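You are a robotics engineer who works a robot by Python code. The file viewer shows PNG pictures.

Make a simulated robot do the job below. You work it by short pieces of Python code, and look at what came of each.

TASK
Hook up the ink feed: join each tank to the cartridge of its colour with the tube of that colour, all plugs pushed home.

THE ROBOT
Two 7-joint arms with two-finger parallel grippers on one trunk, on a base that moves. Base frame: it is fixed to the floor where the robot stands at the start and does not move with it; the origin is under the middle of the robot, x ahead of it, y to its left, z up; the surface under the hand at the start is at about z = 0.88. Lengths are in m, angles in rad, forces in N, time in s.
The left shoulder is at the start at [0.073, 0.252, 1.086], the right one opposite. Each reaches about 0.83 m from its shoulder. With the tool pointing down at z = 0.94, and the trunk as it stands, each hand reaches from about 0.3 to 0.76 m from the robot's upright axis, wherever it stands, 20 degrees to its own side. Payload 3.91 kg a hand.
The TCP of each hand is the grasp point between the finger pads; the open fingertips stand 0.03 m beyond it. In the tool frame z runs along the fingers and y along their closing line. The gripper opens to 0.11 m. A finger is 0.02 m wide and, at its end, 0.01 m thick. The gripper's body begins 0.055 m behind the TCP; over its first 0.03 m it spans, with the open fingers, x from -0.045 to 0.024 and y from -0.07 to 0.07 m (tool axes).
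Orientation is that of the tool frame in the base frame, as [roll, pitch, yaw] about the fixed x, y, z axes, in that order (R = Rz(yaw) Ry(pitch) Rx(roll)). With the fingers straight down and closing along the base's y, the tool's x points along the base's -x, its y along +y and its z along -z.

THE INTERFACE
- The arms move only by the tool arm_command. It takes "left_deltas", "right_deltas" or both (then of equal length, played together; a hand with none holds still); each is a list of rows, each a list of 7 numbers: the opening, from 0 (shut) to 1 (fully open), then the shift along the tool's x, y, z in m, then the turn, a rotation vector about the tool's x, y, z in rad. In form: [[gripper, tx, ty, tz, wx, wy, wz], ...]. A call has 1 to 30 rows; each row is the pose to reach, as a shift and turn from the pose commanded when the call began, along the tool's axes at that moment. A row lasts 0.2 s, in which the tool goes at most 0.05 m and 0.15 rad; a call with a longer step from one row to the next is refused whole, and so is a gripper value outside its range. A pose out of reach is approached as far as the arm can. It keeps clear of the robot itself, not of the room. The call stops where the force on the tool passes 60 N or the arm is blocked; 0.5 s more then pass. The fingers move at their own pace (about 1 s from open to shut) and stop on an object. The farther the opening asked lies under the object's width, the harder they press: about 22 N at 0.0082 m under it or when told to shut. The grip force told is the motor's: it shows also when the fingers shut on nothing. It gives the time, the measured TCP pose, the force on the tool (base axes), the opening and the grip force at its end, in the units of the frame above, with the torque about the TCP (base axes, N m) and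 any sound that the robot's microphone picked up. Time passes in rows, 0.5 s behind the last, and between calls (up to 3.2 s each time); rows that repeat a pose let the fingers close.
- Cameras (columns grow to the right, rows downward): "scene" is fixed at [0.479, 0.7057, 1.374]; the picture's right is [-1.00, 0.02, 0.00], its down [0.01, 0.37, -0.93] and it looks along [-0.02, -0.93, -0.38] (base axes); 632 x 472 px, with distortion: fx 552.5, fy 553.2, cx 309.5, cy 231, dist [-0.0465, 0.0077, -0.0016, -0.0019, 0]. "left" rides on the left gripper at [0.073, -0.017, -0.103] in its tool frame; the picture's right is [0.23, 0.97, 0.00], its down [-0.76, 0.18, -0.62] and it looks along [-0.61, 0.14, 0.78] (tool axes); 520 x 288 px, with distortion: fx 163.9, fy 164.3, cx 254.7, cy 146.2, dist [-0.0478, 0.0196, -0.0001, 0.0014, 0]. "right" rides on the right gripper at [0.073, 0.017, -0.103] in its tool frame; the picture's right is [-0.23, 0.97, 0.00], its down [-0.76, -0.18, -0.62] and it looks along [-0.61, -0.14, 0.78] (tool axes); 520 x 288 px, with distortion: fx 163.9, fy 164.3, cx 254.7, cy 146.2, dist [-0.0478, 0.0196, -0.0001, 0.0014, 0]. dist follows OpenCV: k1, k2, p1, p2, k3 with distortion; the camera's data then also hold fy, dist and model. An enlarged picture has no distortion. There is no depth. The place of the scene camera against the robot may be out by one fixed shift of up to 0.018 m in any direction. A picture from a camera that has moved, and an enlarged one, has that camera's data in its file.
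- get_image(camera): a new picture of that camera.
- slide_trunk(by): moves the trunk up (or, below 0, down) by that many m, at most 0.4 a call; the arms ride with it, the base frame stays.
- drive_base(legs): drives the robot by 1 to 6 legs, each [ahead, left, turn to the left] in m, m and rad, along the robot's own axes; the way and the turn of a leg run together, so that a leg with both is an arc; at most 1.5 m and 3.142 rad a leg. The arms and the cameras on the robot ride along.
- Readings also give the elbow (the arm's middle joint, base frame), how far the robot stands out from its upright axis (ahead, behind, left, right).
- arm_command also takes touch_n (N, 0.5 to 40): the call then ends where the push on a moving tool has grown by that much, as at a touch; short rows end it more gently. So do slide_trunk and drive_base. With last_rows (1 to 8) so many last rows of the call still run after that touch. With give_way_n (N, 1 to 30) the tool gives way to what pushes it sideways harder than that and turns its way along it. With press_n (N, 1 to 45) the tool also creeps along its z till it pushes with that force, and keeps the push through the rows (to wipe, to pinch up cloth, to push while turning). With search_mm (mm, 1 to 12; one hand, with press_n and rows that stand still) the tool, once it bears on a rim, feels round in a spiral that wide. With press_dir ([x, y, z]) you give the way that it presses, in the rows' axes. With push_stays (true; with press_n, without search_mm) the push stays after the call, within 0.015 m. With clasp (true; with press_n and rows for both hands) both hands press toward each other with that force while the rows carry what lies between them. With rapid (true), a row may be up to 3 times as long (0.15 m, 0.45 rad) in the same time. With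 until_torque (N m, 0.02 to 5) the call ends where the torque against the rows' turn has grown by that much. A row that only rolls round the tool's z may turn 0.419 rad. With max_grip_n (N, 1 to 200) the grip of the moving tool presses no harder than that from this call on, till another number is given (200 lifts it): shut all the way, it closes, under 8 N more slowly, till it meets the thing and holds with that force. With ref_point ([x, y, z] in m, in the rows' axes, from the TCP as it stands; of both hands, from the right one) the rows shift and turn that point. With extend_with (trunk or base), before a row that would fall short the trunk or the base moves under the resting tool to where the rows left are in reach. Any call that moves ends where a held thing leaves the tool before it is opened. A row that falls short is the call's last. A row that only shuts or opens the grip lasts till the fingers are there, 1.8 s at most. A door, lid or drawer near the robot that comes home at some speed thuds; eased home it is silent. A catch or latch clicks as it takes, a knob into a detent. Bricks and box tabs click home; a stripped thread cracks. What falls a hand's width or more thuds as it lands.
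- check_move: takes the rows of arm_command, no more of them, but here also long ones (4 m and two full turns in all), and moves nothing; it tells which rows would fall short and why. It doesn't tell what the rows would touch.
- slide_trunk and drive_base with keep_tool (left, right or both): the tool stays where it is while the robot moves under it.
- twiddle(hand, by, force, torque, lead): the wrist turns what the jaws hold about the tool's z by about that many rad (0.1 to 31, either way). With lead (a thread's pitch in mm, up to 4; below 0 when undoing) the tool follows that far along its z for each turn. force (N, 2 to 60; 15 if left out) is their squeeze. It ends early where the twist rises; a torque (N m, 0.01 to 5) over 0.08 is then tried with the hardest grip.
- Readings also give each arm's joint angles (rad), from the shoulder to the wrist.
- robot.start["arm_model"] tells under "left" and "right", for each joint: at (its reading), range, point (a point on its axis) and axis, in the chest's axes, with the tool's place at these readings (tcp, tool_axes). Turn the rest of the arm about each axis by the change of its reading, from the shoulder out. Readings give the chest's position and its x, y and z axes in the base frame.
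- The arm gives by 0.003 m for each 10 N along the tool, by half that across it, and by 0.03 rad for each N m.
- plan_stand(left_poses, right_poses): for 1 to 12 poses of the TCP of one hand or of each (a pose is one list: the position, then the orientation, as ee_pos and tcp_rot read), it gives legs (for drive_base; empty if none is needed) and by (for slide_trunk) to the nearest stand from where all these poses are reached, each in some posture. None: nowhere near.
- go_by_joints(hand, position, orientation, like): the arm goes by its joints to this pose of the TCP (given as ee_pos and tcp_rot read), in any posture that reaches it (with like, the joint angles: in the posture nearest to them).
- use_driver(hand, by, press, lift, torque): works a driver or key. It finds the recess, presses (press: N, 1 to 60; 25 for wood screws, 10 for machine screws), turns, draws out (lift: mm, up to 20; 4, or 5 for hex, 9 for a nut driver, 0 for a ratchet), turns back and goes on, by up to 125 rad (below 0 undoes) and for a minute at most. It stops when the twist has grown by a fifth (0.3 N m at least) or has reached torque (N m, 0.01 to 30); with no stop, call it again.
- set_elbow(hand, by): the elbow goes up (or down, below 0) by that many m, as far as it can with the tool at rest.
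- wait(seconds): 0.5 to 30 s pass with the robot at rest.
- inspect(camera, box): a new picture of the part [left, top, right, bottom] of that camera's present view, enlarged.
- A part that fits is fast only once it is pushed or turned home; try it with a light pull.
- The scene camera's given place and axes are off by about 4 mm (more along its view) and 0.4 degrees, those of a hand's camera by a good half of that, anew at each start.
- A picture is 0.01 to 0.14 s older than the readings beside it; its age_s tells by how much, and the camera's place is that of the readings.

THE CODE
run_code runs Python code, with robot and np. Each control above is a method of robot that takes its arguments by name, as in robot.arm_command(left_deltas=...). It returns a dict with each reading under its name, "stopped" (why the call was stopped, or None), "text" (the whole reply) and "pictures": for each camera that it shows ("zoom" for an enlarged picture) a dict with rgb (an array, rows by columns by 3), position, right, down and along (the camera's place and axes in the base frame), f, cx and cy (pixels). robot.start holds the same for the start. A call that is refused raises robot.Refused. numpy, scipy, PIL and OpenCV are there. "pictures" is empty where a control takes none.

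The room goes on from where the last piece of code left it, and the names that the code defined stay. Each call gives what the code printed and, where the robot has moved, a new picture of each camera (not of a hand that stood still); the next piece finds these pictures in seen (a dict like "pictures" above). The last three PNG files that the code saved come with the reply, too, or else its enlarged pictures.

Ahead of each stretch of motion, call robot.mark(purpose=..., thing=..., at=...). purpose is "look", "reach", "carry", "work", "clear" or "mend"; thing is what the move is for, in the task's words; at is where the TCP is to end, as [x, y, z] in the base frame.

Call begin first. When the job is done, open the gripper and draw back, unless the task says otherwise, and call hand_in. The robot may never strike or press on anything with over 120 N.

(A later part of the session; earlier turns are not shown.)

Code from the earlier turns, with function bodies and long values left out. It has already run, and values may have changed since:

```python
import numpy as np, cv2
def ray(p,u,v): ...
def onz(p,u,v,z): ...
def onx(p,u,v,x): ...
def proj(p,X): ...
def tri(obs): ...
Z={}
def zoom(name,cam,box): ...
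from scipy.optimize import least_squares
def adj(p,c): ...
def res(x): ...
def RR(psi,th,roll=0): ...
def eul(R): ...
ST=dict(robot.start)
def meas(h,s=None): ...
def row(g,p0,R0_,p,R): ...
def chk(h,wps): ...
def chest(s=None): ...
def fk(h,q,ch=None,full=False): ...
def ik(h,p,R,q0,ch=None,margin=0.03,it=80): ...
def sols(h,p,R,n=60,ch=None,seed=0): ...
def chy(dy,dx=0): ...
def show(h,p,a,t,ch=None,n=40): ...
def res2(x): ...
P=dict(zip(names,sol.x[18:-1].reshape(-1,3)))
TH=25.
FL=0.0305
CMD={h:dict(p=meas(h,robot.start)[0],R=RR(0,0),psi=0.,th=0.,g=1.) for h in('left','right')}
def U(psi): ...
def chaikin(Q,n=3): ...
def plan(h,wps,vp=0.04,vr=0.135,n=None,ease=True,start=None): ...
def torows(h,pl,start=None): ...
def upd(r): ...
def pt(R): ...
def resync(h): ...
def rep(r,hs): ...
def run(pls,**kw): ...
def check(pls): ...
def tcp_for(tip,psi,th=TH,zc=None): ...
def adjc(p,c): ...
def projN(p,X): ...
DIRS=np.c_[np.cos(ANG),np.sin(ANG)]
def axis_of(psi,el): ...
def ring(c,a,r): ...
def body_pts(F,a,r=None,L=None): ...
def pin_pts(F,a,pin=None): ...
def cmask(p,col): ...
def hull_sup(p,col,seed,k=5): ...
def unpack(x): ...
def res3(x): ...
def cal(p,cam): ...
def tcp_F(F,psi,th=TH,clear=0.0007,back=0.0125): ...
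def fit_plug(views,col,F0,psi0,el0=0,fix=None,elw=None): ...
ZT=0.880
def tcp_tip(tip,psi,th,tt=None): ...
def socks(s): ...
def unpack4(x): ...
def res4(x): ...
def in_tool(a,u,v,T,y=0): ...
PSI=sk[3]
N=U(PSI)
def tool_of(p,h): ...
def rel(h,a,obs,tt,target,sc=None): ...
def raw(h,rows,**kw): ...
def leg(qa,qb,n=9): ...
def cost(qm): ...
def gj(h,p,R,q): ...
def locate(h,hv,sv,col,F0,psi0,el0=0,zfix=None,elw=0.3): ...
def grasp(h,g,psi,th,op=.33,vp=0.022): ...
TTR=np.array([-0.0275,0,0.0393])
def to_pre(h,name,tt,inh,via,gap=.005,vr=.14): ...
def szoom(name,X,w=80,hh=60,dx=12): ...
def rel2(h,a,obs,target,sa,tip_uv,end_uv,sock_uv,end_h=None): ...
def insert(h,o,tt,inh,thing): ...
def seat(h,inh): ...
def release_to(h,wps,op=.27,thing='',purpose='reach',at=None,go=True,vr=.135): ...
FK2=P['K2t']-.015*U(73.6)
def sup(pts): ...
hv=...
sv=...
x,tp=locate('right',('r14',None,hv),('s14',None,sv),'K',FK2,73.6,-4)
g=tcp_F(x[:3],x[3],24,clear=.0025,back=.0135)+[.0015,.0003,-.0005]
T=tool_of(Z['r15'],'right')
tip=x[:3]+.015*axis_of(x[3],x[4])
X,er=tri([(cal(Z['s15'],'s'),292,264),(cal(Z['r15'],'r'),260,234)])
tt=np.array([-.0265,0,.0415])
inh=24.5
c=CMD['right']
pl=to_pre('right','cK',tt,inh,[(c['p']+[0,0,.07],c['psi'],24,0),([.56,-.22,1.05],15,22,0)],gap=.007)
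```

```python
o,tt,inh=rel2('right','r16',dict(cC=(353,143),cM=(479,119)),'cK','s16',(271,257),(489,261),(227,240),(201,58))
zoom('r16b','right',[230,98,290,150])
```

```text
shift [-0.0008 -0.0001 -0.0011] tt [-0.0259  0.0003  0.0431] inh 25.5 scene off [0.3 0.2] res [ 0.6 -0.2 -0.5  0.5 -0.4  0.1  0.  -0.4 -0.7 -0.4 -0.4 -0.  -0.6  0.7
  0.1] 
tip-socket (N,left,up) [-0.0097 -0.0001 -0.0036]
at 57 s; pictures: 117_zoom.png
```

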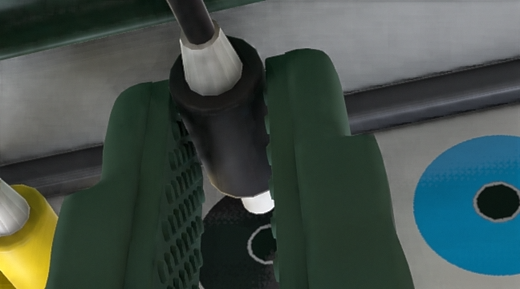

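```python
def seat(h,inh,K=2000):
    a=np.array([-np.cos(np.radians(inh)),0,np.sin(np.radians(inh))])
    r=raw(h,[[0,0,0,0,0,0,0]]*5,press_n=20,press_dir=[float(v) for v in a]);snap='snap' in r['text']
    F=-np.array(r[h+'_contact_force'])@N;p0=meas(h)[0]
    if not snap:print('NO SNAP');return False
    d=(F+3.2)/K
    r=raw(h,[[0,*[float(v) for v in -k*d*a],0,0,0] for k in(.5,1,1,1)])
    print('pull',np.array(r[h+'_contact_force'])@N,'moved',(meas(h)[0]-p0)@N);return True
o[2]+=.0003
ok=insert('right',o,tt,inh,'black plug into the black cartridge')
szoom('s17',P['cK']);zoom('s17b','scene',[270,235,380,305])
```

```text
t 59.0 stopped stopped in row 7 (right hand): the force on the tool changed by as much as was asked; the commanded pose now lies on the row's line, as far along as the tool got
  right [ 0.6313 -0.1578  0.9386] [-9.9  25.15] cmd [ 0.6313 -0.1578  0.9386] F [-0.8, -0.7, -0.8] w 0.0134 21.3 q [2.419, 0.487, -1.957, 1.587, 1.415, -1.203, 1.316]
   ["right joints allow a turn about the tool's z of: [1.745, -4.189]", "stopped in row 7 (right hand): the force on the tool changed by as much as was asked; the commanded pose now lies on the row's line, as far along as the tool got"]
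depth 0.012101301643494083
t 60.3 stopped None
  right [ 0.6362 -0.1573  0.9392] [-9.92 24.52] cmd [ 0.6362 -0.1573  0.9392] F [-15.4, -1.2, -1.2] w 0.0134 22.1 q [2.409, 0.475, -1.95, 1.548, 1.431, -1.206, 1.288]
   ["right joints allow a turn about the tool's z of: [1.745, -4.189]", 'heard: snap']
t 61.2 stopped None
  right [ 0.6367 -0.1581  0.938 ] [-9.79 25.78] cmd [ 0.6367 -0.1581  0.938 ] F [3.6, -0.2, -2.0] w 0.0134 22.0 q [2.412, 0.489, -1.951, 1.581, 1.398, -1.197, 1.318]
   ["right joints allow a turn about the tool's z of: [1.745, -4.189]"]
pull 3.57978925626921 moved 0.000631727843900269
at 61 s; pictures: scene, right, 121_zoom.png, 122_zoom.png
```

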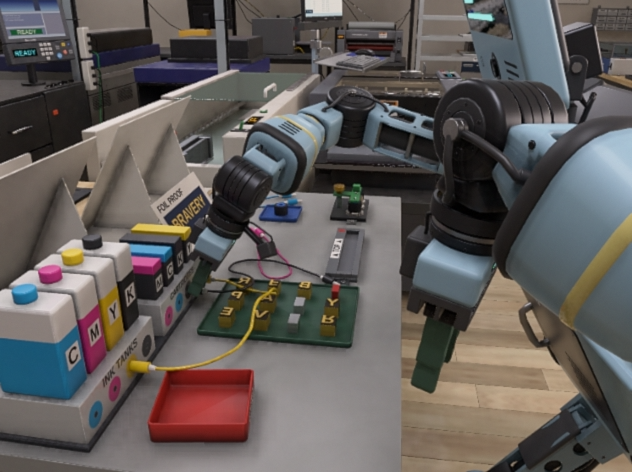

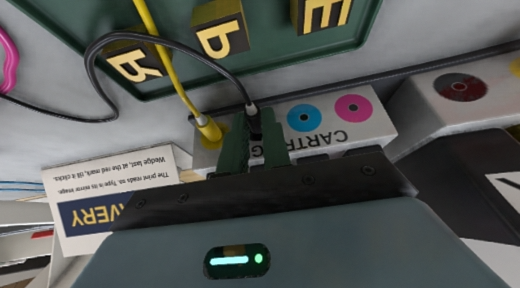

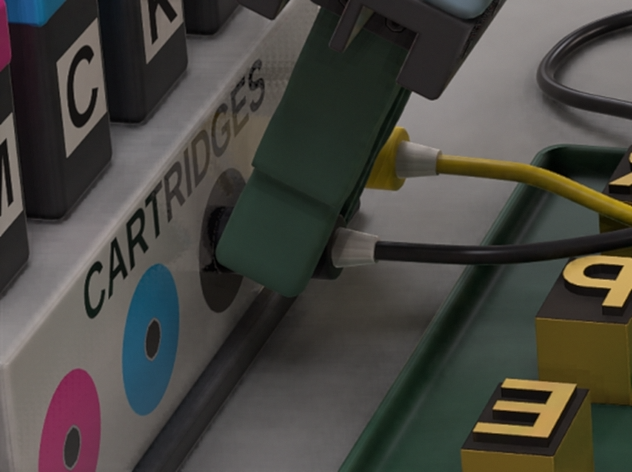

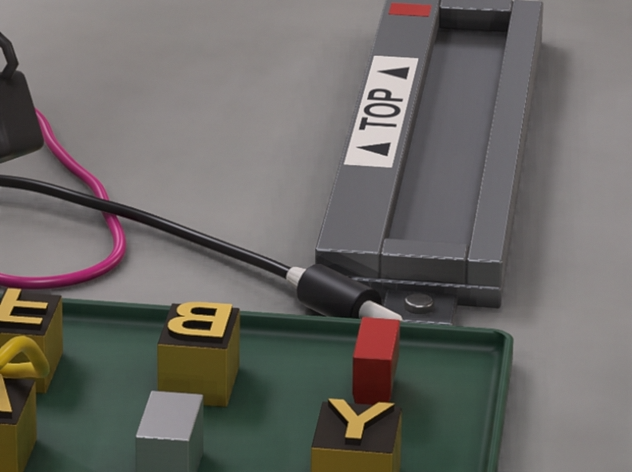

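```python
zoom('s18','scene',[305,255,365,300]);zoom('l18','left',[40,100,130,160])
zoom('r18','right',[0,0,200,160])
```

```text
at 61 s; pictures: 124_zoom.png, 125_zoom.png, 126_zoom.png
```

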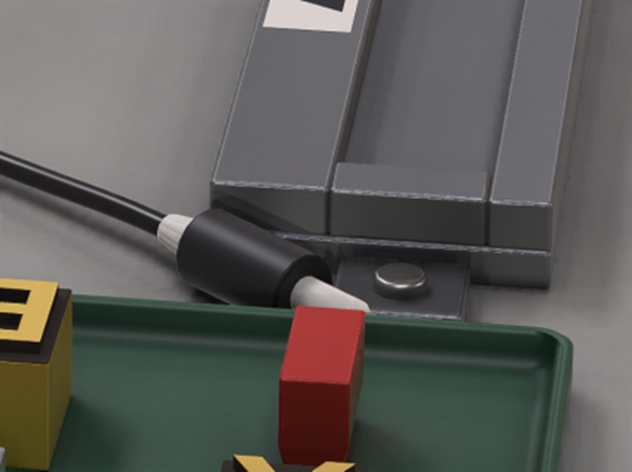

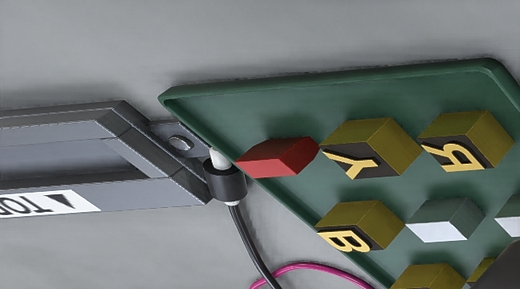

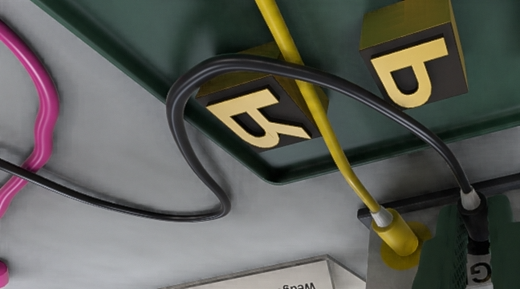

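```python
s=cal(Z['s18'],'s');rm=cal(Z['r_mag'],'r');lm=cal(Z['l_mag'],'l');l18=cal(Z['l18'],'l')
sv=sup([(177,257),(182,230),(196,215),(214,208),(312,253),(327,266),(331,280),(195,287),(181,275)])
print('tip',onz(s,365,313,.8875),'end',onz(s,163,229,.8895))
print('tip tri',tri([(s,365,313),(l18,214,149)]),'end',tri([(s,163,229),(l18,233,205)]))
print('stick corner top',tri([(s,212,183),(lm,405,30)]),'bottom',onz(lm,402,64,.88),onz(lm,415,60,.88),onz(s,550,286,.88),onz(s,552,204,.899))
print('stick top',[onz(s,*uv,.899) for uv in[(212,183),(263,0),(552,204)]])
print('rim',[onz(s,*uv,.889) for uv in[(72,298),(290,310),(545,327)]], tri([(s,565,335),(l18,160,96)]))
print('wedge',[onz(s,*uv,.907) for uv in[(296,308),(365,310),(351,381),(281,379)]],tri([(s,296,308),(l18,252,178)]))
print('B',[onz(s,*uv,.905) for uv in[(72,290),(50,362)]])
print('tab',[onz(s,*uv,.883) for uv in[(343,258),(470,264),(461,315)]])
zoom('s19','scene',[215,225,345,300])
```

```text
tip [ 0.391  -0.2186  0.8875] end [ 0.4258 -0.2483  0.8895]
tip tri (array([ 0.3909, -0.2206,  0.8869]), [0.0004, 0.0004]) end (array([ 0.4256, -0.255 ,  0.8875]), [0.0013, 0.0013])
stick corner top (array([ 0.407 , -0.2542,  0.8916]), [0.0103, 0.0103]) bottom [ 0.4199 -0.2615  0.88  ] [ 0.4155 -0.2528  0.88  ] [ 0.3552 -0.2426  0.88  ] [ 0.356  -0.2381  0.899 ]
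stick top [array([ 0.417 , -0.2478,  0.899 ]), array([ 0.4031, -0.3271,  0.899 ]), array([ 0.356 , -0.2381,  0.899 ])]
rim [array([ 0.4431, -0.2226,  0.889 ]), array([ 0.4045, -0.2172,  0.889 ]), array([ 0.3599, -0.2099,  0.889 ])] (array([ 0.3564, -0.2081,  0.8879]), [0.0003, 0.0003])
wedge [array([ 0.4059, -0.1838,  0.907 ]), array([ 0.3941, -0.1828,  0.907 ]), array([ 0.3983, -0.1575,  0.907 ]), array([ 0.41  , -0.1585,  0.907 ])] (array([ 0.4052, -0.1942,  0.9025]), [0.0009, 0.0009])
B [array([ 0.4439, -0.195 ,  0.905 ]), array([ 0.4483, -0.1689,  0.905 ])]
tab [array([ 0.3927, -0.2487,  0.883 ]), array([ 0.3697, -0.2459,  0.883 ]), array([ 0.3731, -0.226 ,  0.883 ])]
at 61 s; pictures: 127_zoom.png
```

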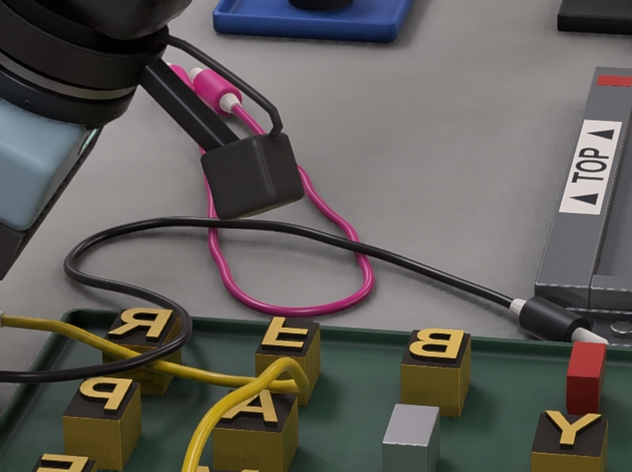

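```python
E1=np.array([.4256,-.2535,.888]);psi=136.
def tcp_c(c,psi,th,clear):
    c=np.array(c,float);c[2]=ZT+clear+0.01*np.sin(np.radians(th));return c-FL*RR(psi,th)[:,2]
g=tcp_c(E1-.024*U(psi),psi,24,.002);print(g)
CMD['right']['R']=RR(PSI,inh);CMD['right'].update(psi=PSI,th=inh)
r=release_to('right',[([.53,-.22,1.04],60,22,.22),(g+[0,0,.05],psi,24,.2)],op=.25,thing='black tube, second plug wedged by the type holder',at=g,purpose='mend',vr=.14)
zoom('r20','right',[195,40,335,125]);zoom('s20','scene',[290,245,365,300]);szoom('s20b',P['cK'])
```

```text
[ 0.4518 -0.2788  0.9139]
22 every row is in reach
t 66.9 stopped None
  right [ 0.4473 -0.2779  0.9641] [135.9   23.89] cmd [ 0.4518 -0.2788  0.9639] F [0.5, -0.2, -0.4] w 0.0222 0.0 q [2.302, 1.045, -1.658, 1.822, 2.101, -1.628, -1.574]
   ["right joints allow a turn about the tool's z of: [4.887, -1.396]"]
at 67 s; pictures: scene, right, 130_zoom.png, 131_zoom.png, 132_zoom.png
```

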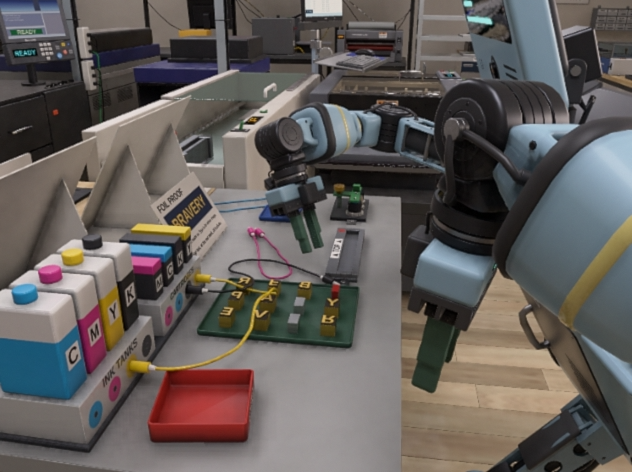

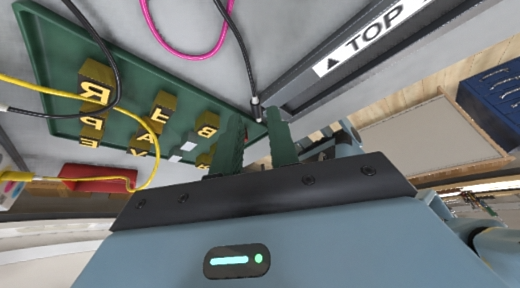

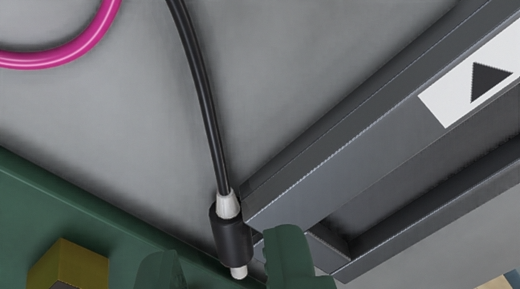

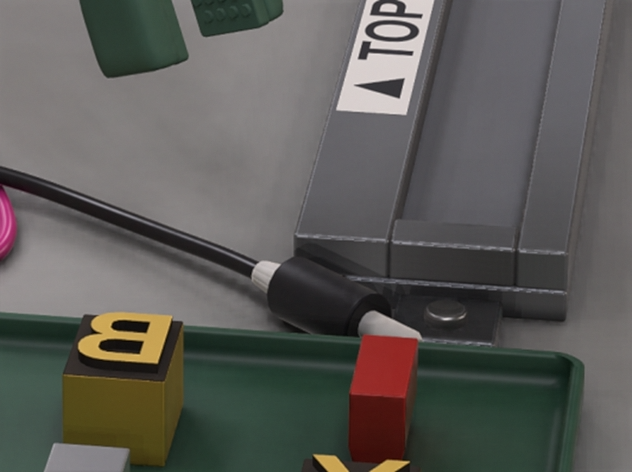

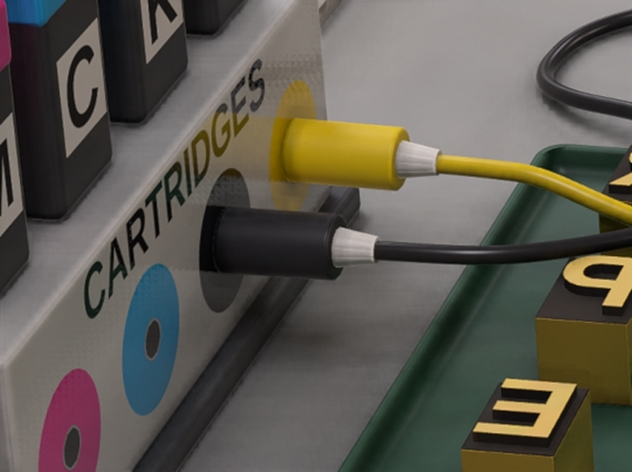

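```python
def sync_free(h,*names):
    ps=[meas(h)[0]]+[tool_of(Z[n],h)[0] for n in names[:1]];print('readings',ps)
    CMD[h]['p']=np.mean(ps,axis=0)
sync_free('right','r20')
q=cal(Z['r20'],'r');s=cal(Z['s20'],'s')
print(tri([(q,225,192),(s,255,274)]))
for uv in[(218,150),(210,110),(201,75),(190,40)]:
    best=min(((tri([(q,*uv),(s,u,v)]),(u,v)) for u,v in zip(np.linspace(255,0,60),np.interp(np.linspace(255,0,60),[0,60,130,200,255],[173,194,222,248,270]))),key=lambda t:t[0][1][0]);print(uv,best)
print('stick',[onz(q,*uv,.88) for uv in[(240,183),(440,15)]],tri([(q,246,222),(s,296,237)]))
print('mag',[onz(cal(Z['r14'],'r'),*uv,.882) for uv in[(385,10),(430,70),(460,130),(450,175)]])
```

```text
readings [array([ 0.4473, -0.2779,  0.9641]), array([ 0.4493, -0.278 ,  0.9648])]
(array([ 0.4254, -0.2546,  0.8861]), [0.0005, 0.0005])
(218, 150) ((array([ 0.4364, -0.268 ,  0.8851]), [0.0001, 0.0001]), (np.float64(207.45762711864407), np.float64(250.98305084745763)))
(210, 110) ((array([ 0.4462, -0.2787,  0.8841]), [0.0001, 0.0001]), (np.float64(164.23728813559322), np.float64(234.71670702179176)))
(201, 75) ((array([ 0.4542, -0.2867,  0.8835]), [0.0002, 0.0002]), (np.float64(129.66101694915255), np.float64(221.864406779661)))
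(190, 40) ((array([ 0.4622, -0.294 ,  0.8837]), [0.0001, 0.0001]), (np.float64(95.08474576271186), np.float64(208.03389830508473)))
stick [array([ 0.4186, -0.2561,  0.88  ]), array([ 0.405 , -0.3335,  0.88  ])] (array([ 0.4165, -0.2537,  0.8958]), [0.0001, 0.0001])
mag [array([ 0.4884, -0.3316,  0.882 ]), array([ 0.4836, -0.3099,  0.882 ]), array([ 0.4816, -0.2861,  0.882 ]), array([ 0.4887, -0.2706,  0.882 ])]
at 67 s; pictures: none, as the robot has not moved
```

```python
g=tcp_c([.4415,-.2735,0],133,24,.001)
robot.mark(purpose='mend',thing='black tube: draw the wedged plug into the open',at=[float(v) for v in g])
r=grasp('right',g,133,24,op=.19,vp=.016)
zoom('r21','right',[215,90,305,145])
if 0.001<r['right_width']<0.006:
    g2=tcp_c([.456,-.342,0],103,24,.002)
    robot.mark(purpose='mend',thing='black tube: draw the wedged plug into the open',at=[float(v) for v in g2])
    r=run({'right':plan('right',[(g+[.008,-.006,.03],131,24,0),(g2+[0,0,.03],104,24,0),(g2,103,24,0)],vp=.02,vr=.1)})
    zoom('r22','right',[195,75,335,160]);zoom('s22','scene',[280,235,360,295])
```

```text
t 68.8 stopped None
  right [ 0.4486 -0.2817  0.9128] [133.13  23.95] cmd [ 0.45   -0.2826  0.9129] F [-0.6, -0.4, 0.0] w 0.0037 22.3 q [2.199, 1.066, -1.679, 1.834, 2.023, -1.529, -1.578]
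   ["right joints allow a turn about the tool's z of: [4.712, -1.396]"]
t 71.0 stopped None
  right [ 0.4588 -0.354   0.9141] [102.92  24.12] cmd [ 0.4588 -0.3541  0.9139] F [-0.1, 0.2, 0.2] w 0.0037 21.9 q [2.218, 1.279, -1.686, 1.822, 2.0, -1.424, -1.288]
   ["right joints allow a turn about the tool's z of: [4.363, -1.745]"]
at 71 s; pictures: scene, right, 135_zoom.png, 137_zoom.png, 138_zoom.png
```

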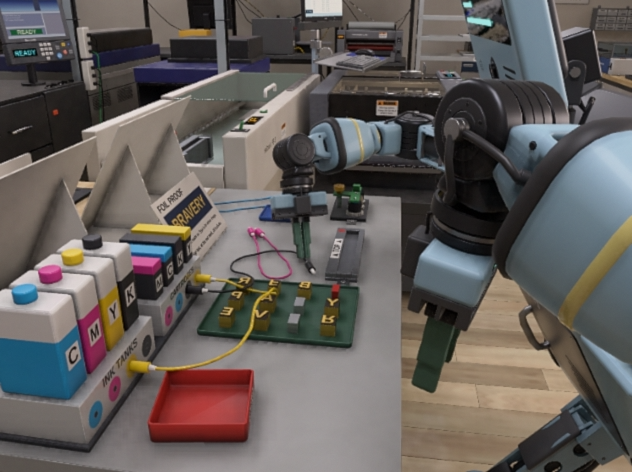

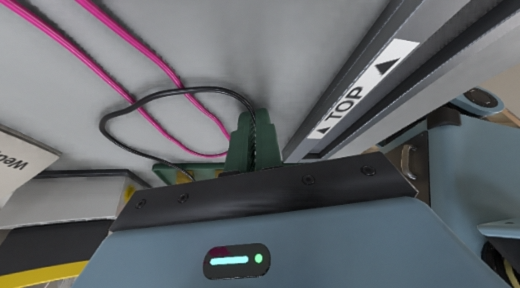

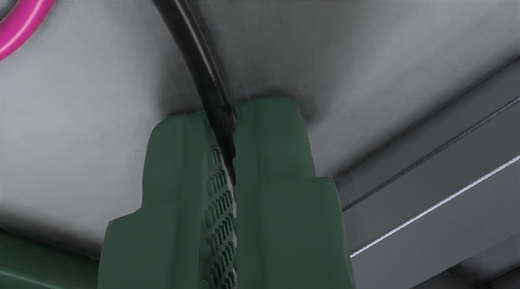

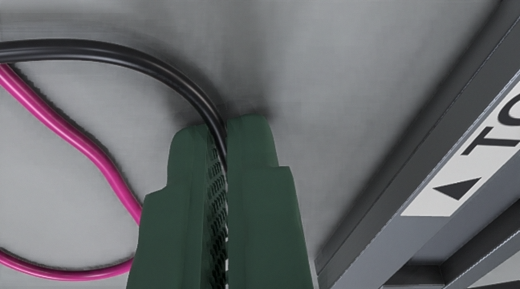

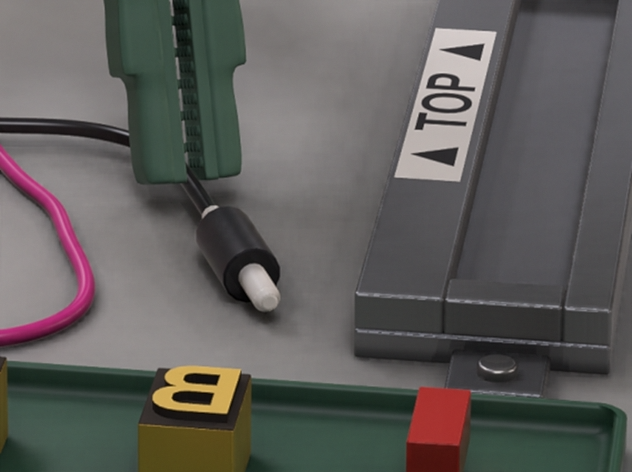

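```python
c=CMD['right'];r=run({'right':np.array([np.r_[c['p'],c['psi'],c['th'],.27]])})
zoom('r23','right',[205,90,305,160]);zoom('s23','scene',[280,235,360,295])
```

```text
t 71.5 stopped None
  right [ 0.4588 -0.354   0.914 ] [102.92  24.12] cmd [ 0.4588 -0.3541  0.9139] F [-0.5, 0.0, 0.0] w 0.0293 0.0 q [2.218, 1.279, -1.686, 1.822, 2.0, -1.424, -1.288]
   ["right joints allow a turn about the tool's z of: [4.363, -1.745]"]
at 72 s; pictures: scene, right, 141_zoom.png, 142_zoom.png
```

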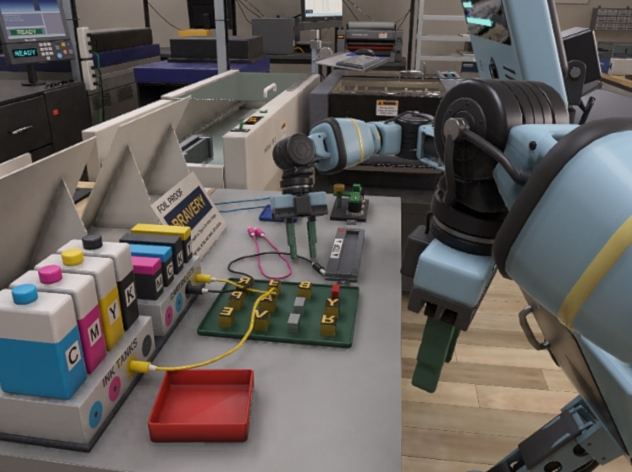

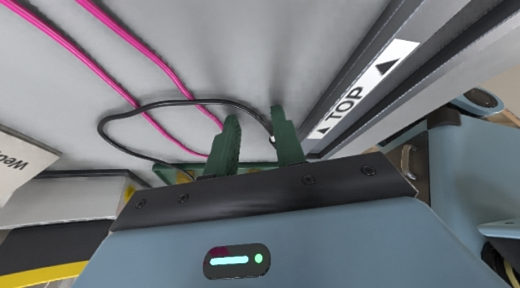

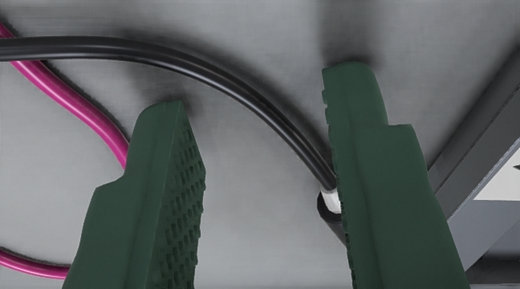

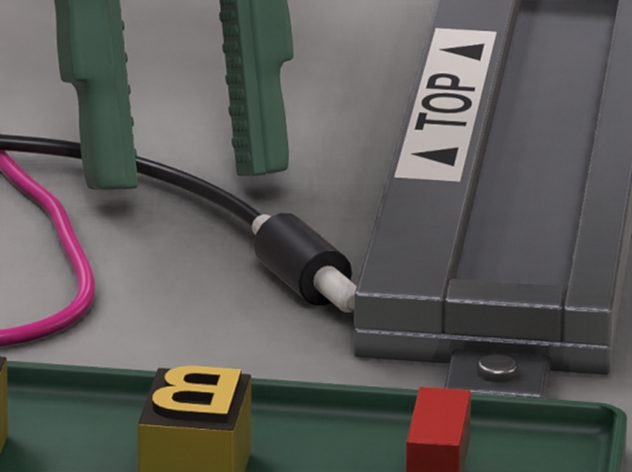

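```python
q=cal(Z['r23'],'r');s=cal(Z['s23'],'s')
sv=sup([(255,247),(258,230),(270,216),(284,213),(296,217),(344,256),(351,268),(349,285),(330,302),(316,305),(305,298),(260,262)])
def f(x):
    B=body_pts(x[:3],axis_of(x[3],x[4]),0.0075,0.0257)
    return np.r_[((projN(s,B)@DIRS.T).max(0)-sv)/2,(x[2]-.8875)/.0004,x[4]/2,(proj(s,x[:3]-.0355*axis_of(x[3],x[4]))-[259,222])/2,(proj(s,x[:3]+.015*axis_of(x[3],x[4]))-[353,303])/3,(proj(q,x[:3]-.0355*axis_of(x[3],x[4]))-[331,190])/8]
r_=least_squares(f,[.425,-.28,.8875,120,0],x_scale=[.001]*3+[1,1]);x=r_.x;print(x,r_.fun[-8:].round(1))
W0=np.array([.4175,-.2545,0]);wd=np.array([.405-.4186,-.3335+.2561,0]);wd/=np.linalg.norm(wd);wn=np.array([-wd[1],wd[0],0]);print(wn)
print('wall by scene',onz(s,355,355,.88),onz(s,356,293,.8958),onz(s,437,0,.8958))
for psi_,back in((x[3],.0135),(x[3],.016),(x[3]-8,.0135)):
    c=x[:3]-back*U(x[3])
    for lat in(.0175,.021):print(psi_,back,lat,'front corner to wall',((c+.009*U(psi_)+lat*U(psi_+90))-W0)@wn)
print('tip to wall',(x[:3]+.015*U(x[3])-W0)@wn)
```

```text
[  0.4231  -0.2805   0.8875 114.3276   1.1123] [-0.1  0.6  1.8  1.4 -0.3 -0.7 -0.1 -0.2]
[ 0.9849 -0.1731  0.    ]
wall by scene [ 0.4167 -0.2529  0.88  ] [ 0.4166 -0.2551  0.8958] [ 0.3843 -0.4405  0.8958]
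114.32759642598617 0.0135 0.0175 front corner to wall -0.0019340268782517555
114.32759642598617 0.0135 0.021 front corner to wall -0.004825600104148822
114.32759642598617 0.016 0.0175 front corner to wall -0.000525451776967952
114.32759642598617 0.016 0.021 front corner to wall -0.003417025002865009
106.32759642598617 0.0135 0.0175 front corner to wall -0.0020814069355897078
106.32759642598617 0.0135 0.021 front corner to wall -0.005219289640316766
tip to wall 0.0015369534612198626
at 72 s; pictures: none, as the robot has not moved
```

```python
c0=np.array([.4361,-.3035,0]);ph=105.;fw=U(ph);sd=U(ph-90)
rows=[(c0-.028*fw+.007*sd,104,.24),(c0-.018*fw,ph,.22),(c0-.009*fw,ph,.22),(c0,ph,.22),(c0+.002*fw+.003*sd,ph,.18),(c0+.005*fw+.006*sd,ph,.17),(c0+.008*fw+.008*sd,ph,.17)]
pl=np.array([np.r_[tcp_c(c,p_,24,.001),p_,24,g_] for c,p_,g_ in rows])
robot.mark(purpose='reach',thing='black tube, second plug',at=[float(v) for v in pl[-1][:3]])
r=run({'right':pl},touch_n=6)
zoom('r24','right',[215,90,305,145]);zoom('s24','scene',[280,235,360,295])
```

```text
t 74.3 stopped None
  right [ 0.4452 -0.3063  0.9139] [104.79  24.01] cmd [ 0.445  -0.3057  0.9129] F [0.2, -0.2, 0.0] w 0.0195 0.0 q [2.217, 1.236, -1.695, 1.943, 1.979, -1.361, -1.171]
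   ["right joints allow a turn about the tool's z of: [4.189, -1.745]"]
at 74 s; pictures: scene, right, 145_zoom.png, 146_zoom.png
```

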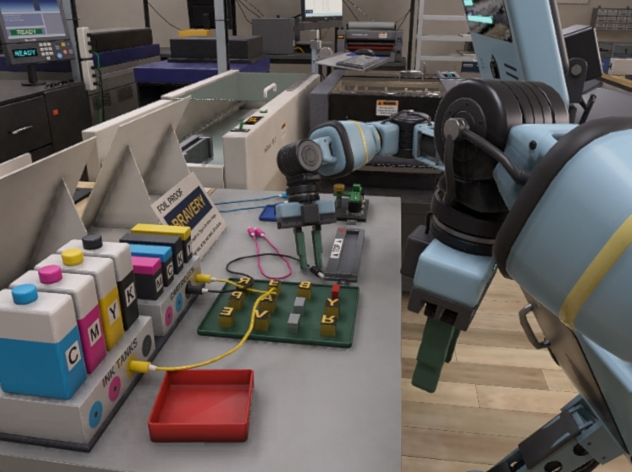

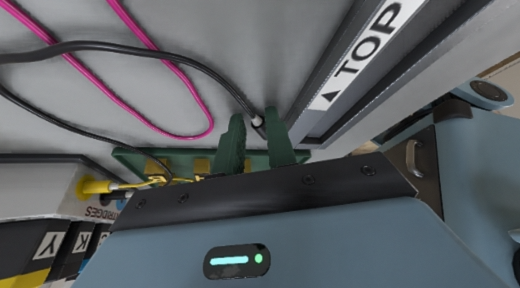

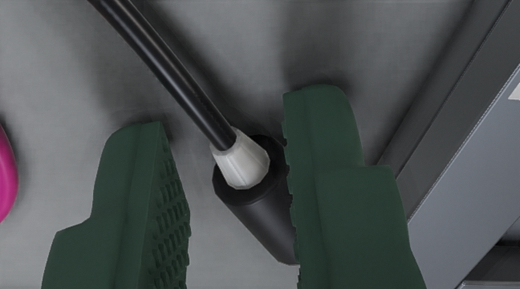

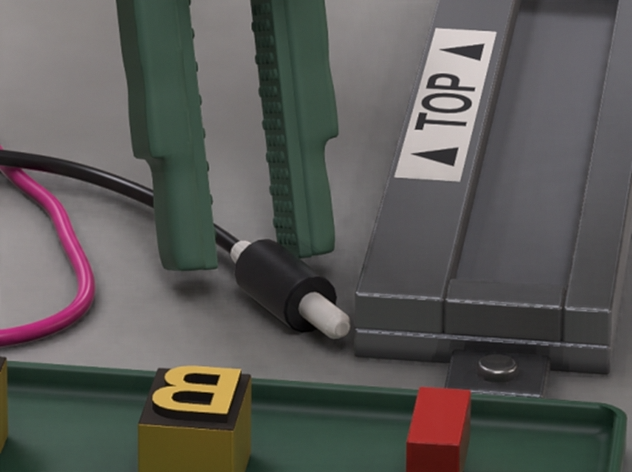

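```python
q=cal(Z['r24'],'r');s=cal(Z['s24'],'s')
sv=sup([(235,272),(238,256),(250,242),(263,239),(276,243),(328,282),(336,295),(333,312),(313,330),(300,332),(288,325),(240,286)])
def f(x):
    B=body_pts(x[:3],axis_of(x[3],x[4]),0.0075,0.0257)
    return np.r_[((projN(s,B)@DIRS.T).max(0)-sv)/2,(x[2]-.8875)/.0004,x[4]/2,(proj(s,x[:3]-.0355*axis_of(x[3],x[4]))-[240,250])/2,(proj(s,x[:3]+.015*axis_of(x[3],x[4]))-[342,329])/3,(proj(q,x[:3]-.0355*axis_of(x[3],x[4]))-[224,141])/8]
r_=least_squares(f,[.425,-.27,.8875,120,0],x_scale=[.001]*3+[1,1]);x=r_.x;print(x,r_.fun[-8:].round(1))
T=tool_of(Z['r24'],'right');print(T[0],'F in tool',T[1].T@(x[:3]-T[0]))
cc=CMD['right']['p']+FL*CMD['right']['R'][:,2];print('tip centre',cc,'behind front',(x[:3]-cc)@U(x[3]),'wall dist of F',(x[:3]-W0)@wn,'along wall from corner',(x[:3]-W0)@wd)
for d in([-.01,-.0098,.0305],[-.01,.0098,.0305],[-.01,.0198,.0305],[-.01,-.0198,.0305]):print(proj(s,T[0]+T[1]@d))
```

```text
[  0.4275  -0.2661   0.8874 116.7533   1.2408] [-0.3  0.6  0.8  0.7 -0.9 -0.5  0.5  0.3]
[ 0.4459 -0.3074  0.9155] F in tool [-0.0294  0.0074  0.0438]
tip centre [ 0.4418 -0.2937  0.8851] behind front 0.031106312693443057 wall dist of F 0.011824690324867862 along wall from corner 0.009666701286054853
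[217.0911 257.2118]
[291.9275 247.9755]
[329.8424 243.296 ]
[178.6398 261.9575]
at 74 s; pictures: none, as the robot has not moved
```

```python
ph=x[3];fw=U(ph);lf=U(ph+90);F=x[:3]
rows=[(F-.032*fw-.003*lf,ph-5,.21),(F-.030*fw-.0025*lf,ph,.22),(F-.025*fw-.0025*lf,ph,.22),(F-.020*fw-.0028*lf,ph,.22),(F-.016*fw-.003*lf,ph,.22)]
pl=np.array([np.r_[tcp_c(c,p_,24,.0002),p_,24,g_] for c,p_,g_ in rows])
r=run({'right':pl},touch_n=5)
zoom('r25','right',[215,90,305,145]);zoom('s25','scene',[280,235,360,295])
```

```text
t 75.8 stopped None
  right [ 0.4432 -0.2891  0.9128] [116.97  24.01] cmd [ 0.4429 -0.2901  0.9121] F [0.2, 0.2, 0.1] w 0.0247 0.1 q [2.189, 1.164, -1.67, 1.915, 1.998, -1.426, -1.332]
   ["right joints allow a turn about the tool's z of: [4.538, -1.745]"]
at 76 s; pictures: scene, right, 149_zoom.png, 150_zoom.png
```

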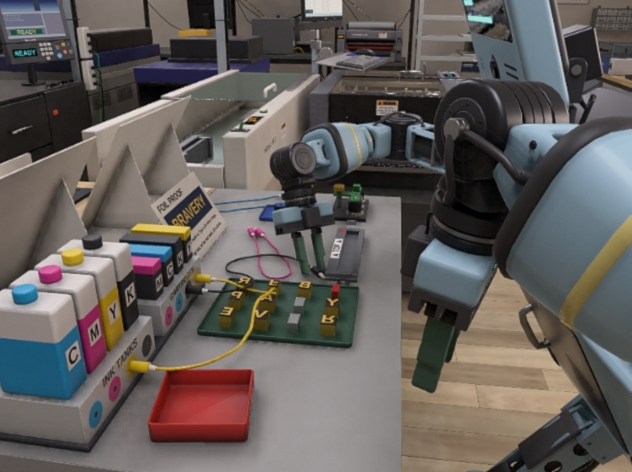

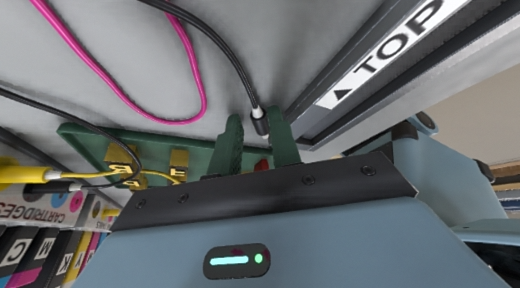

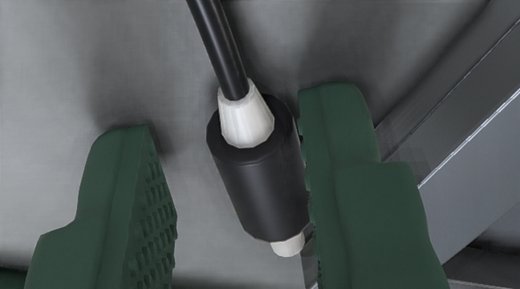

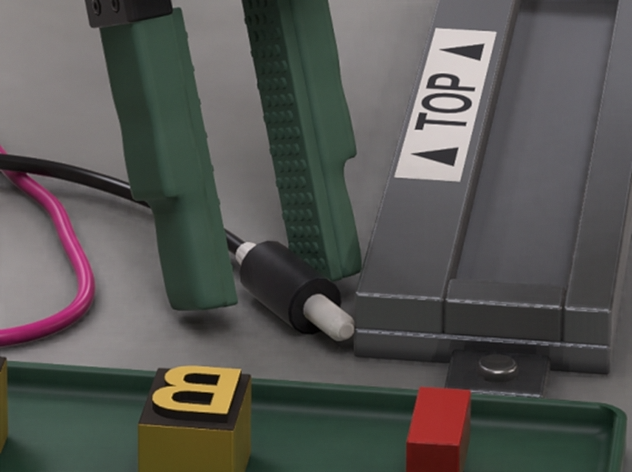

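```python
c=CMD['right'];r=run({'right':np.array([np.r_[c['p']-[0,0,.0005],c['psi'],c['th'],0]])})
zoom('r26','right',[215,90,305,145]);zoom('s26','scene',[280,235,360,295])
tt=np.array([-.029,0,.0415]);inh=24.
c=CMD['right']
pl=to_pre('right','tK',tt,inh,[(c['p']+[0.005,-.005,.08],c['psi'],24,0),([.45,-.17,1.12],70,22,0),([.56,0.01,1.09],0,21,0)],gap=.008);print(len(pl));check({'right':pl})
```

```text
t 76.3 stopped None
  right [ 0.4432 -0.2891  0.9127] [116.97  24.01] cmd [ 0.4429 -0.2901  0.9116] F [0.9, -0.5, -0.2] w 0.0136 22.1 q [2.189, 1.164, -1.67, 1.915, 2.0, -1.426, -1.332]
   ["right joints allow a turn about the tool's z of: [4.538, -1.745]"]
23
every row is in reach
at 76 s; pictures: scene, right, 153_zoom.png, 154_zoom.png
```

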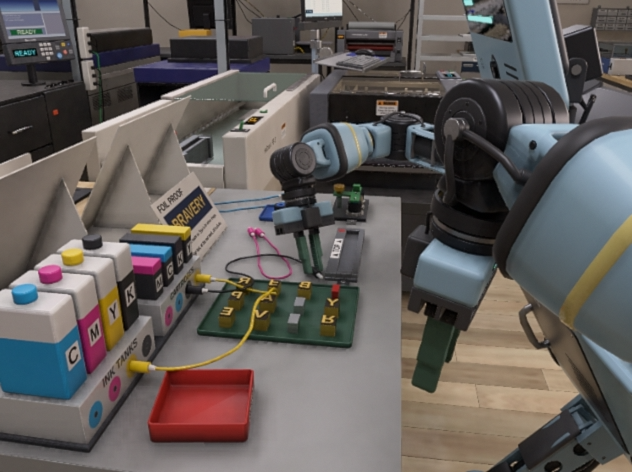

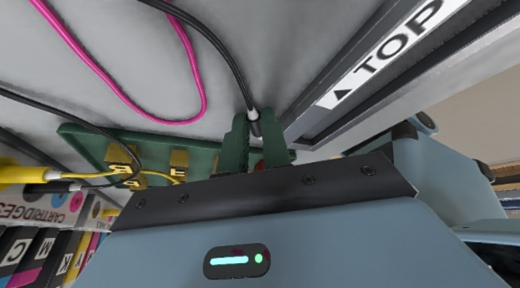

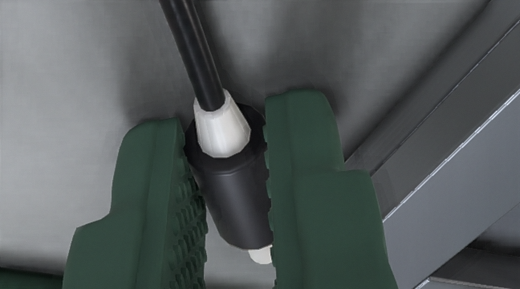

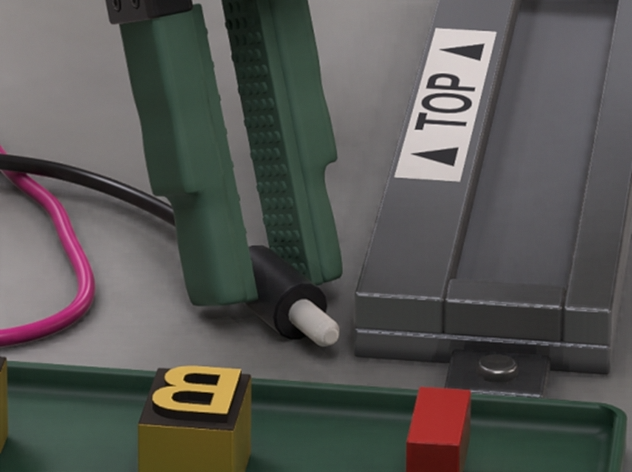

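```python
T=tool_of(Z['r26'],'right');X=onz(cal(Z['s26'],'s'),329,338,.8876);print(T[1].T@(X-T[0]),c['R'].T@(X-meas('right')[0]))
tt=np.array([-.0325,0,.0435]);inh=24.5
pl=to_pre('right','tK',tt,inh,[(c['p']+[0.005,-.005,.08],c['psi'],24,0),([.45,-.17,1.12],70,22,0),([.56,0.01,1.09],0,21,0)],gap=.007)
robot.mark(purpose='carry',thing='black tube, second plug to the black tank',at=[float(v) for v in tcp_tip(P['tK'],PSI,inh,tt)])
r=run({'right':pl})
szoom('s27',P['tK']);zoom('r27','right',[140,85,380,215])
```

```text
[-0.0339 -0.0021  0.0445] [-0.0321 -0.0012  0.0417]
t 81.5 stopped None
  right [0.639  0.0211 0.9417] [-10.21  21.49] cmd [0.6383 0.0197 0.9398] F [-0.3, 0.3, 0.2] w 0.0137 21.6 q [2.358, -0.017, -1.901, 1.115, 1.581, -1.288, 1.318]
   ["right joints allow a turn about the tool's z of: [1.745, -4.189]"]
at 81 s; pictures: scene, right, 158_zoom.png, 159_zoom.png
```

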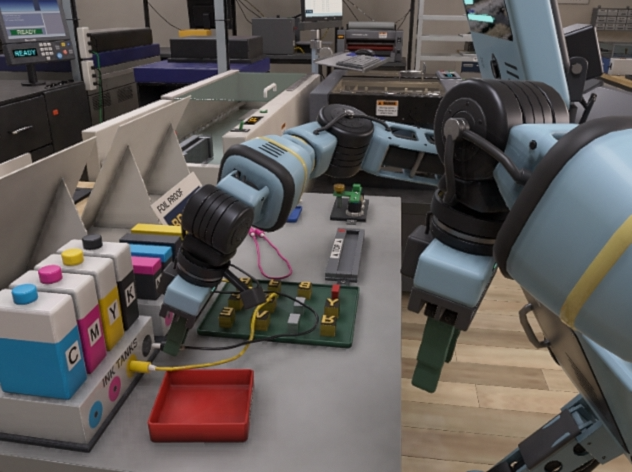

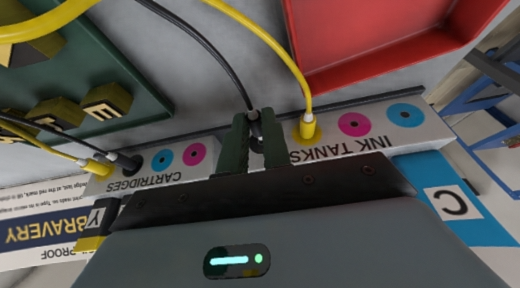

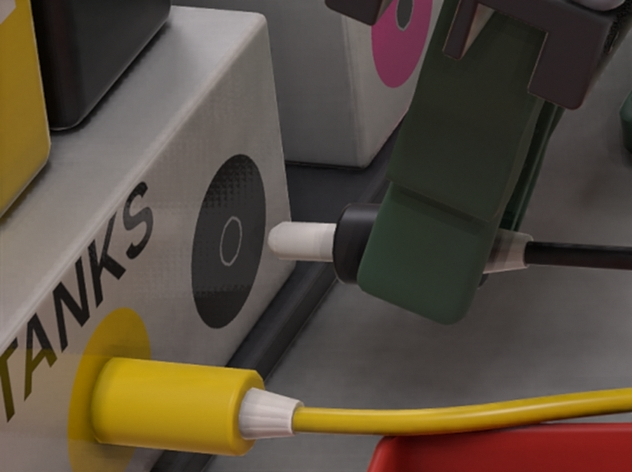

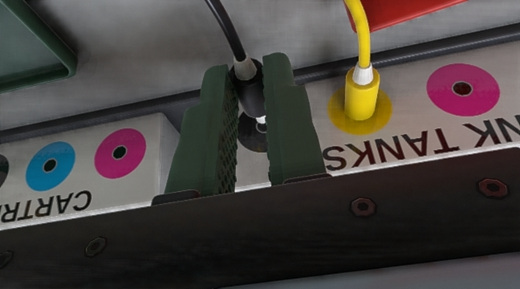

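```python
o,tt,inh=rel2('right','r27',dict(cC=(49.5,165.5),cM=(119.5,152.5),tM=(462,88.5)),'tK','s27',(269,240),(528,252),(231,241),(241,60))
zoom('r27b','right',[230,98,290,150])
```

```text
shift [-0.0025  0.0016 -0.0004] tt [-0.0308  0.0002  0.0422] inh 24.7 scene off [-0.   1.7] res [ 0.2  0.2 -0.2  0.2  0.1  0.4  0.2 -0.  -0.8 -0.6 -0.5 -1.1 -1.2  0.8
 -0.2  0.5 -0.1] 
tip-socket (N,left,up) [-0.0081  0.0007  0.0016]
at 81 s; pictures: 161_zoom.png
```

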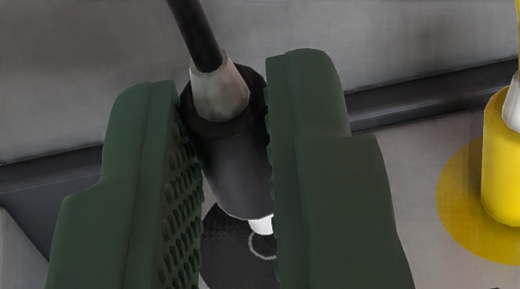

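```python
ok=insert('right',o,tt,inh,'black plug into the black tank')
szoom('s28',P['tK']);zoom('s28b','scene',[225,205,305,285])
```

```text
t 83.2 stopped None
  right [0.6569 0.0165 0.9357] [-10.14  24.35] cmd [0.6614 0.0149 0.9357] F [-8.1, -0.8, 0.9] w 0.0136 22.2 q [2.347, -0.035, -1.932, 1.063, 1.552, -1.244, 1.299]
   ["right joints allow a turn about the tool's z of: [1.571, -4.189]"]
depth 0.01168628851398438
t 84.5 stopped None
  right [0.6626 0.0148 0.9366] [-10.1   23.78] cmd [0.6626 0.0148 0.9366] F [-17.6, -0.1, 2.2] w 0.0136 21.5 q [2.334, -0.047, -1.925, 1.016, 1.559, -1.251, 1.262]
   ["right joints allow a turn about the tool's z of: [1.745, -4.189]", 'heard: snap']
t 85.3 stopped None
  right [0.6621 0.0146 0.9361] [-10.01  25.1 ] cmd [0.6621 0.0146 0.9361] F [2.4, 1.4, 2.3] w 0.0136 22.0 q [2.342, -0.031, -1.929, 1.063, 1.532, -1.239, 1.3]
   ["right joints allow a turn about the tool's z of: [1.571, -4.189]"]
pull 2.119392141401491 moved -0.0004575099986101719
at 85 s; pictures: scene, right, 165_zoom.png, 166_zoom.png
```

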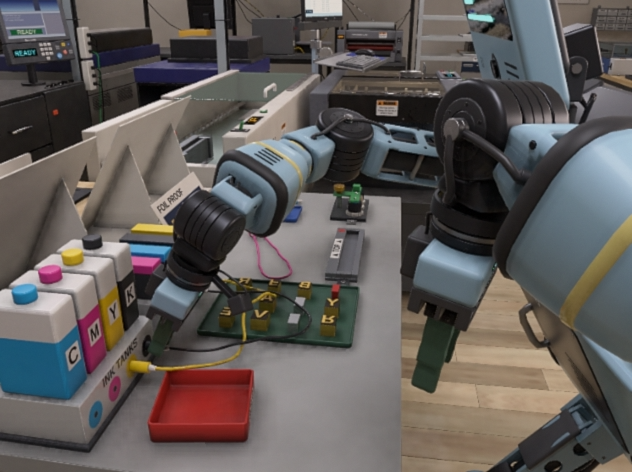

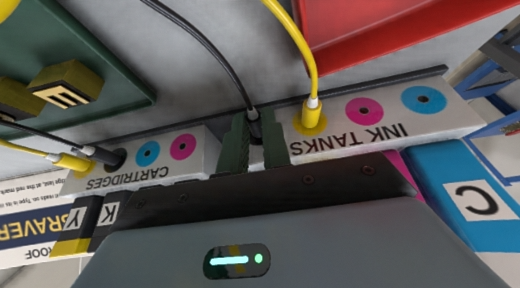

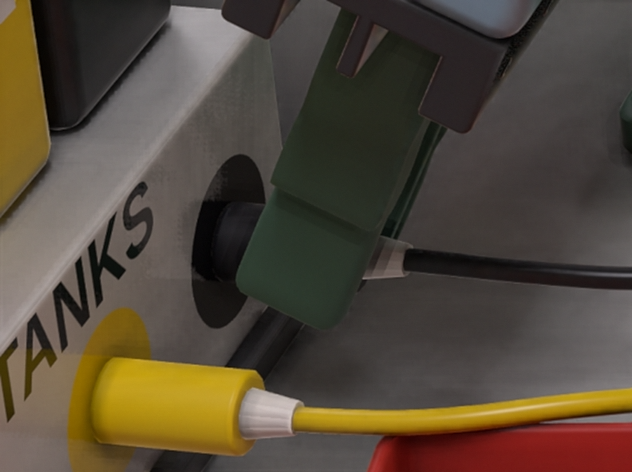

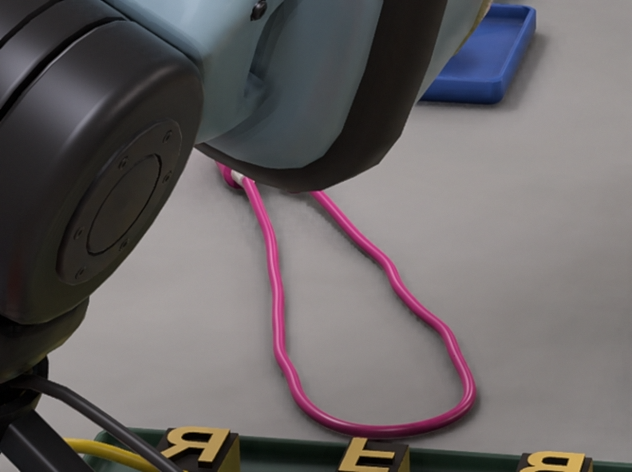

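```python
for dy in(0,.05,.1):
    q_,e=ik('right',tcp_tip(P['tM']+.025*N,PSI,24.5,TTR),RR(PSI,24.5),ST['right_joint angles'],chy(dy));print(dy,q_.round(2),e)
def resync_load(h,inh):
    F=np.array(ST[h+'_contact_force']);CMD[h].update(p=meas(h)[0]-F/2200,R=RR(PSI,inh),psi=PSI,th=inh)
resync_load('right',inh)
FM1=P['M1t']-.015*U(-65);g=tcp_F(FM1,-65,24,clear=.0005,back=.0135);print(g)
r=release_to('right',[([.58,-.08,1.06],-20,22,.22),([.53,-.33,1.04],-55,24,.22),(g-.028*U(-65)+[0,0,.045],-65,24,.22)],op=.25,thing='magenta tube, first plug',at=g)
zoom('r29','right',[195,60,315,135]);szoom('s29',FM1,dx=0);szoom('s29b',P['tK'])
```

```text
0 [ 2.15 -0.37 -1.57  0.48  1.22 -1.34  1.06] 0.02110042557786974
0.05 [ 2.25 -0.3  -1.9   0.54  1.59 -1.27  1.05] 0.00013082370197970897
0.1 [ 2.3  -0.09 -1.91  0.84  1.56 -1.24  1.15] 0.00011890078249859849
[ 0.5491 -0.4678  0.9124]
17 every row is in reach
t 89.4 stopped None
  right [ 0.5358 -0.4426  0.9578] [-64.89  24.18] cmd [ 0.5373 -0.4425  0.9574] F [0.8, 0.2, -1.1] w 0.0241 0.1 q [2.552, 1.08, -2.007, 1.785, 1.351, -1.585, 1.796]
   ["right joints allow a turn about the tool's z of: [1.222, -4.712]"]
at 89 s; pictures: scene, right, 170_zoom.png, 171_zoom.png, 172_zoom.png
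```

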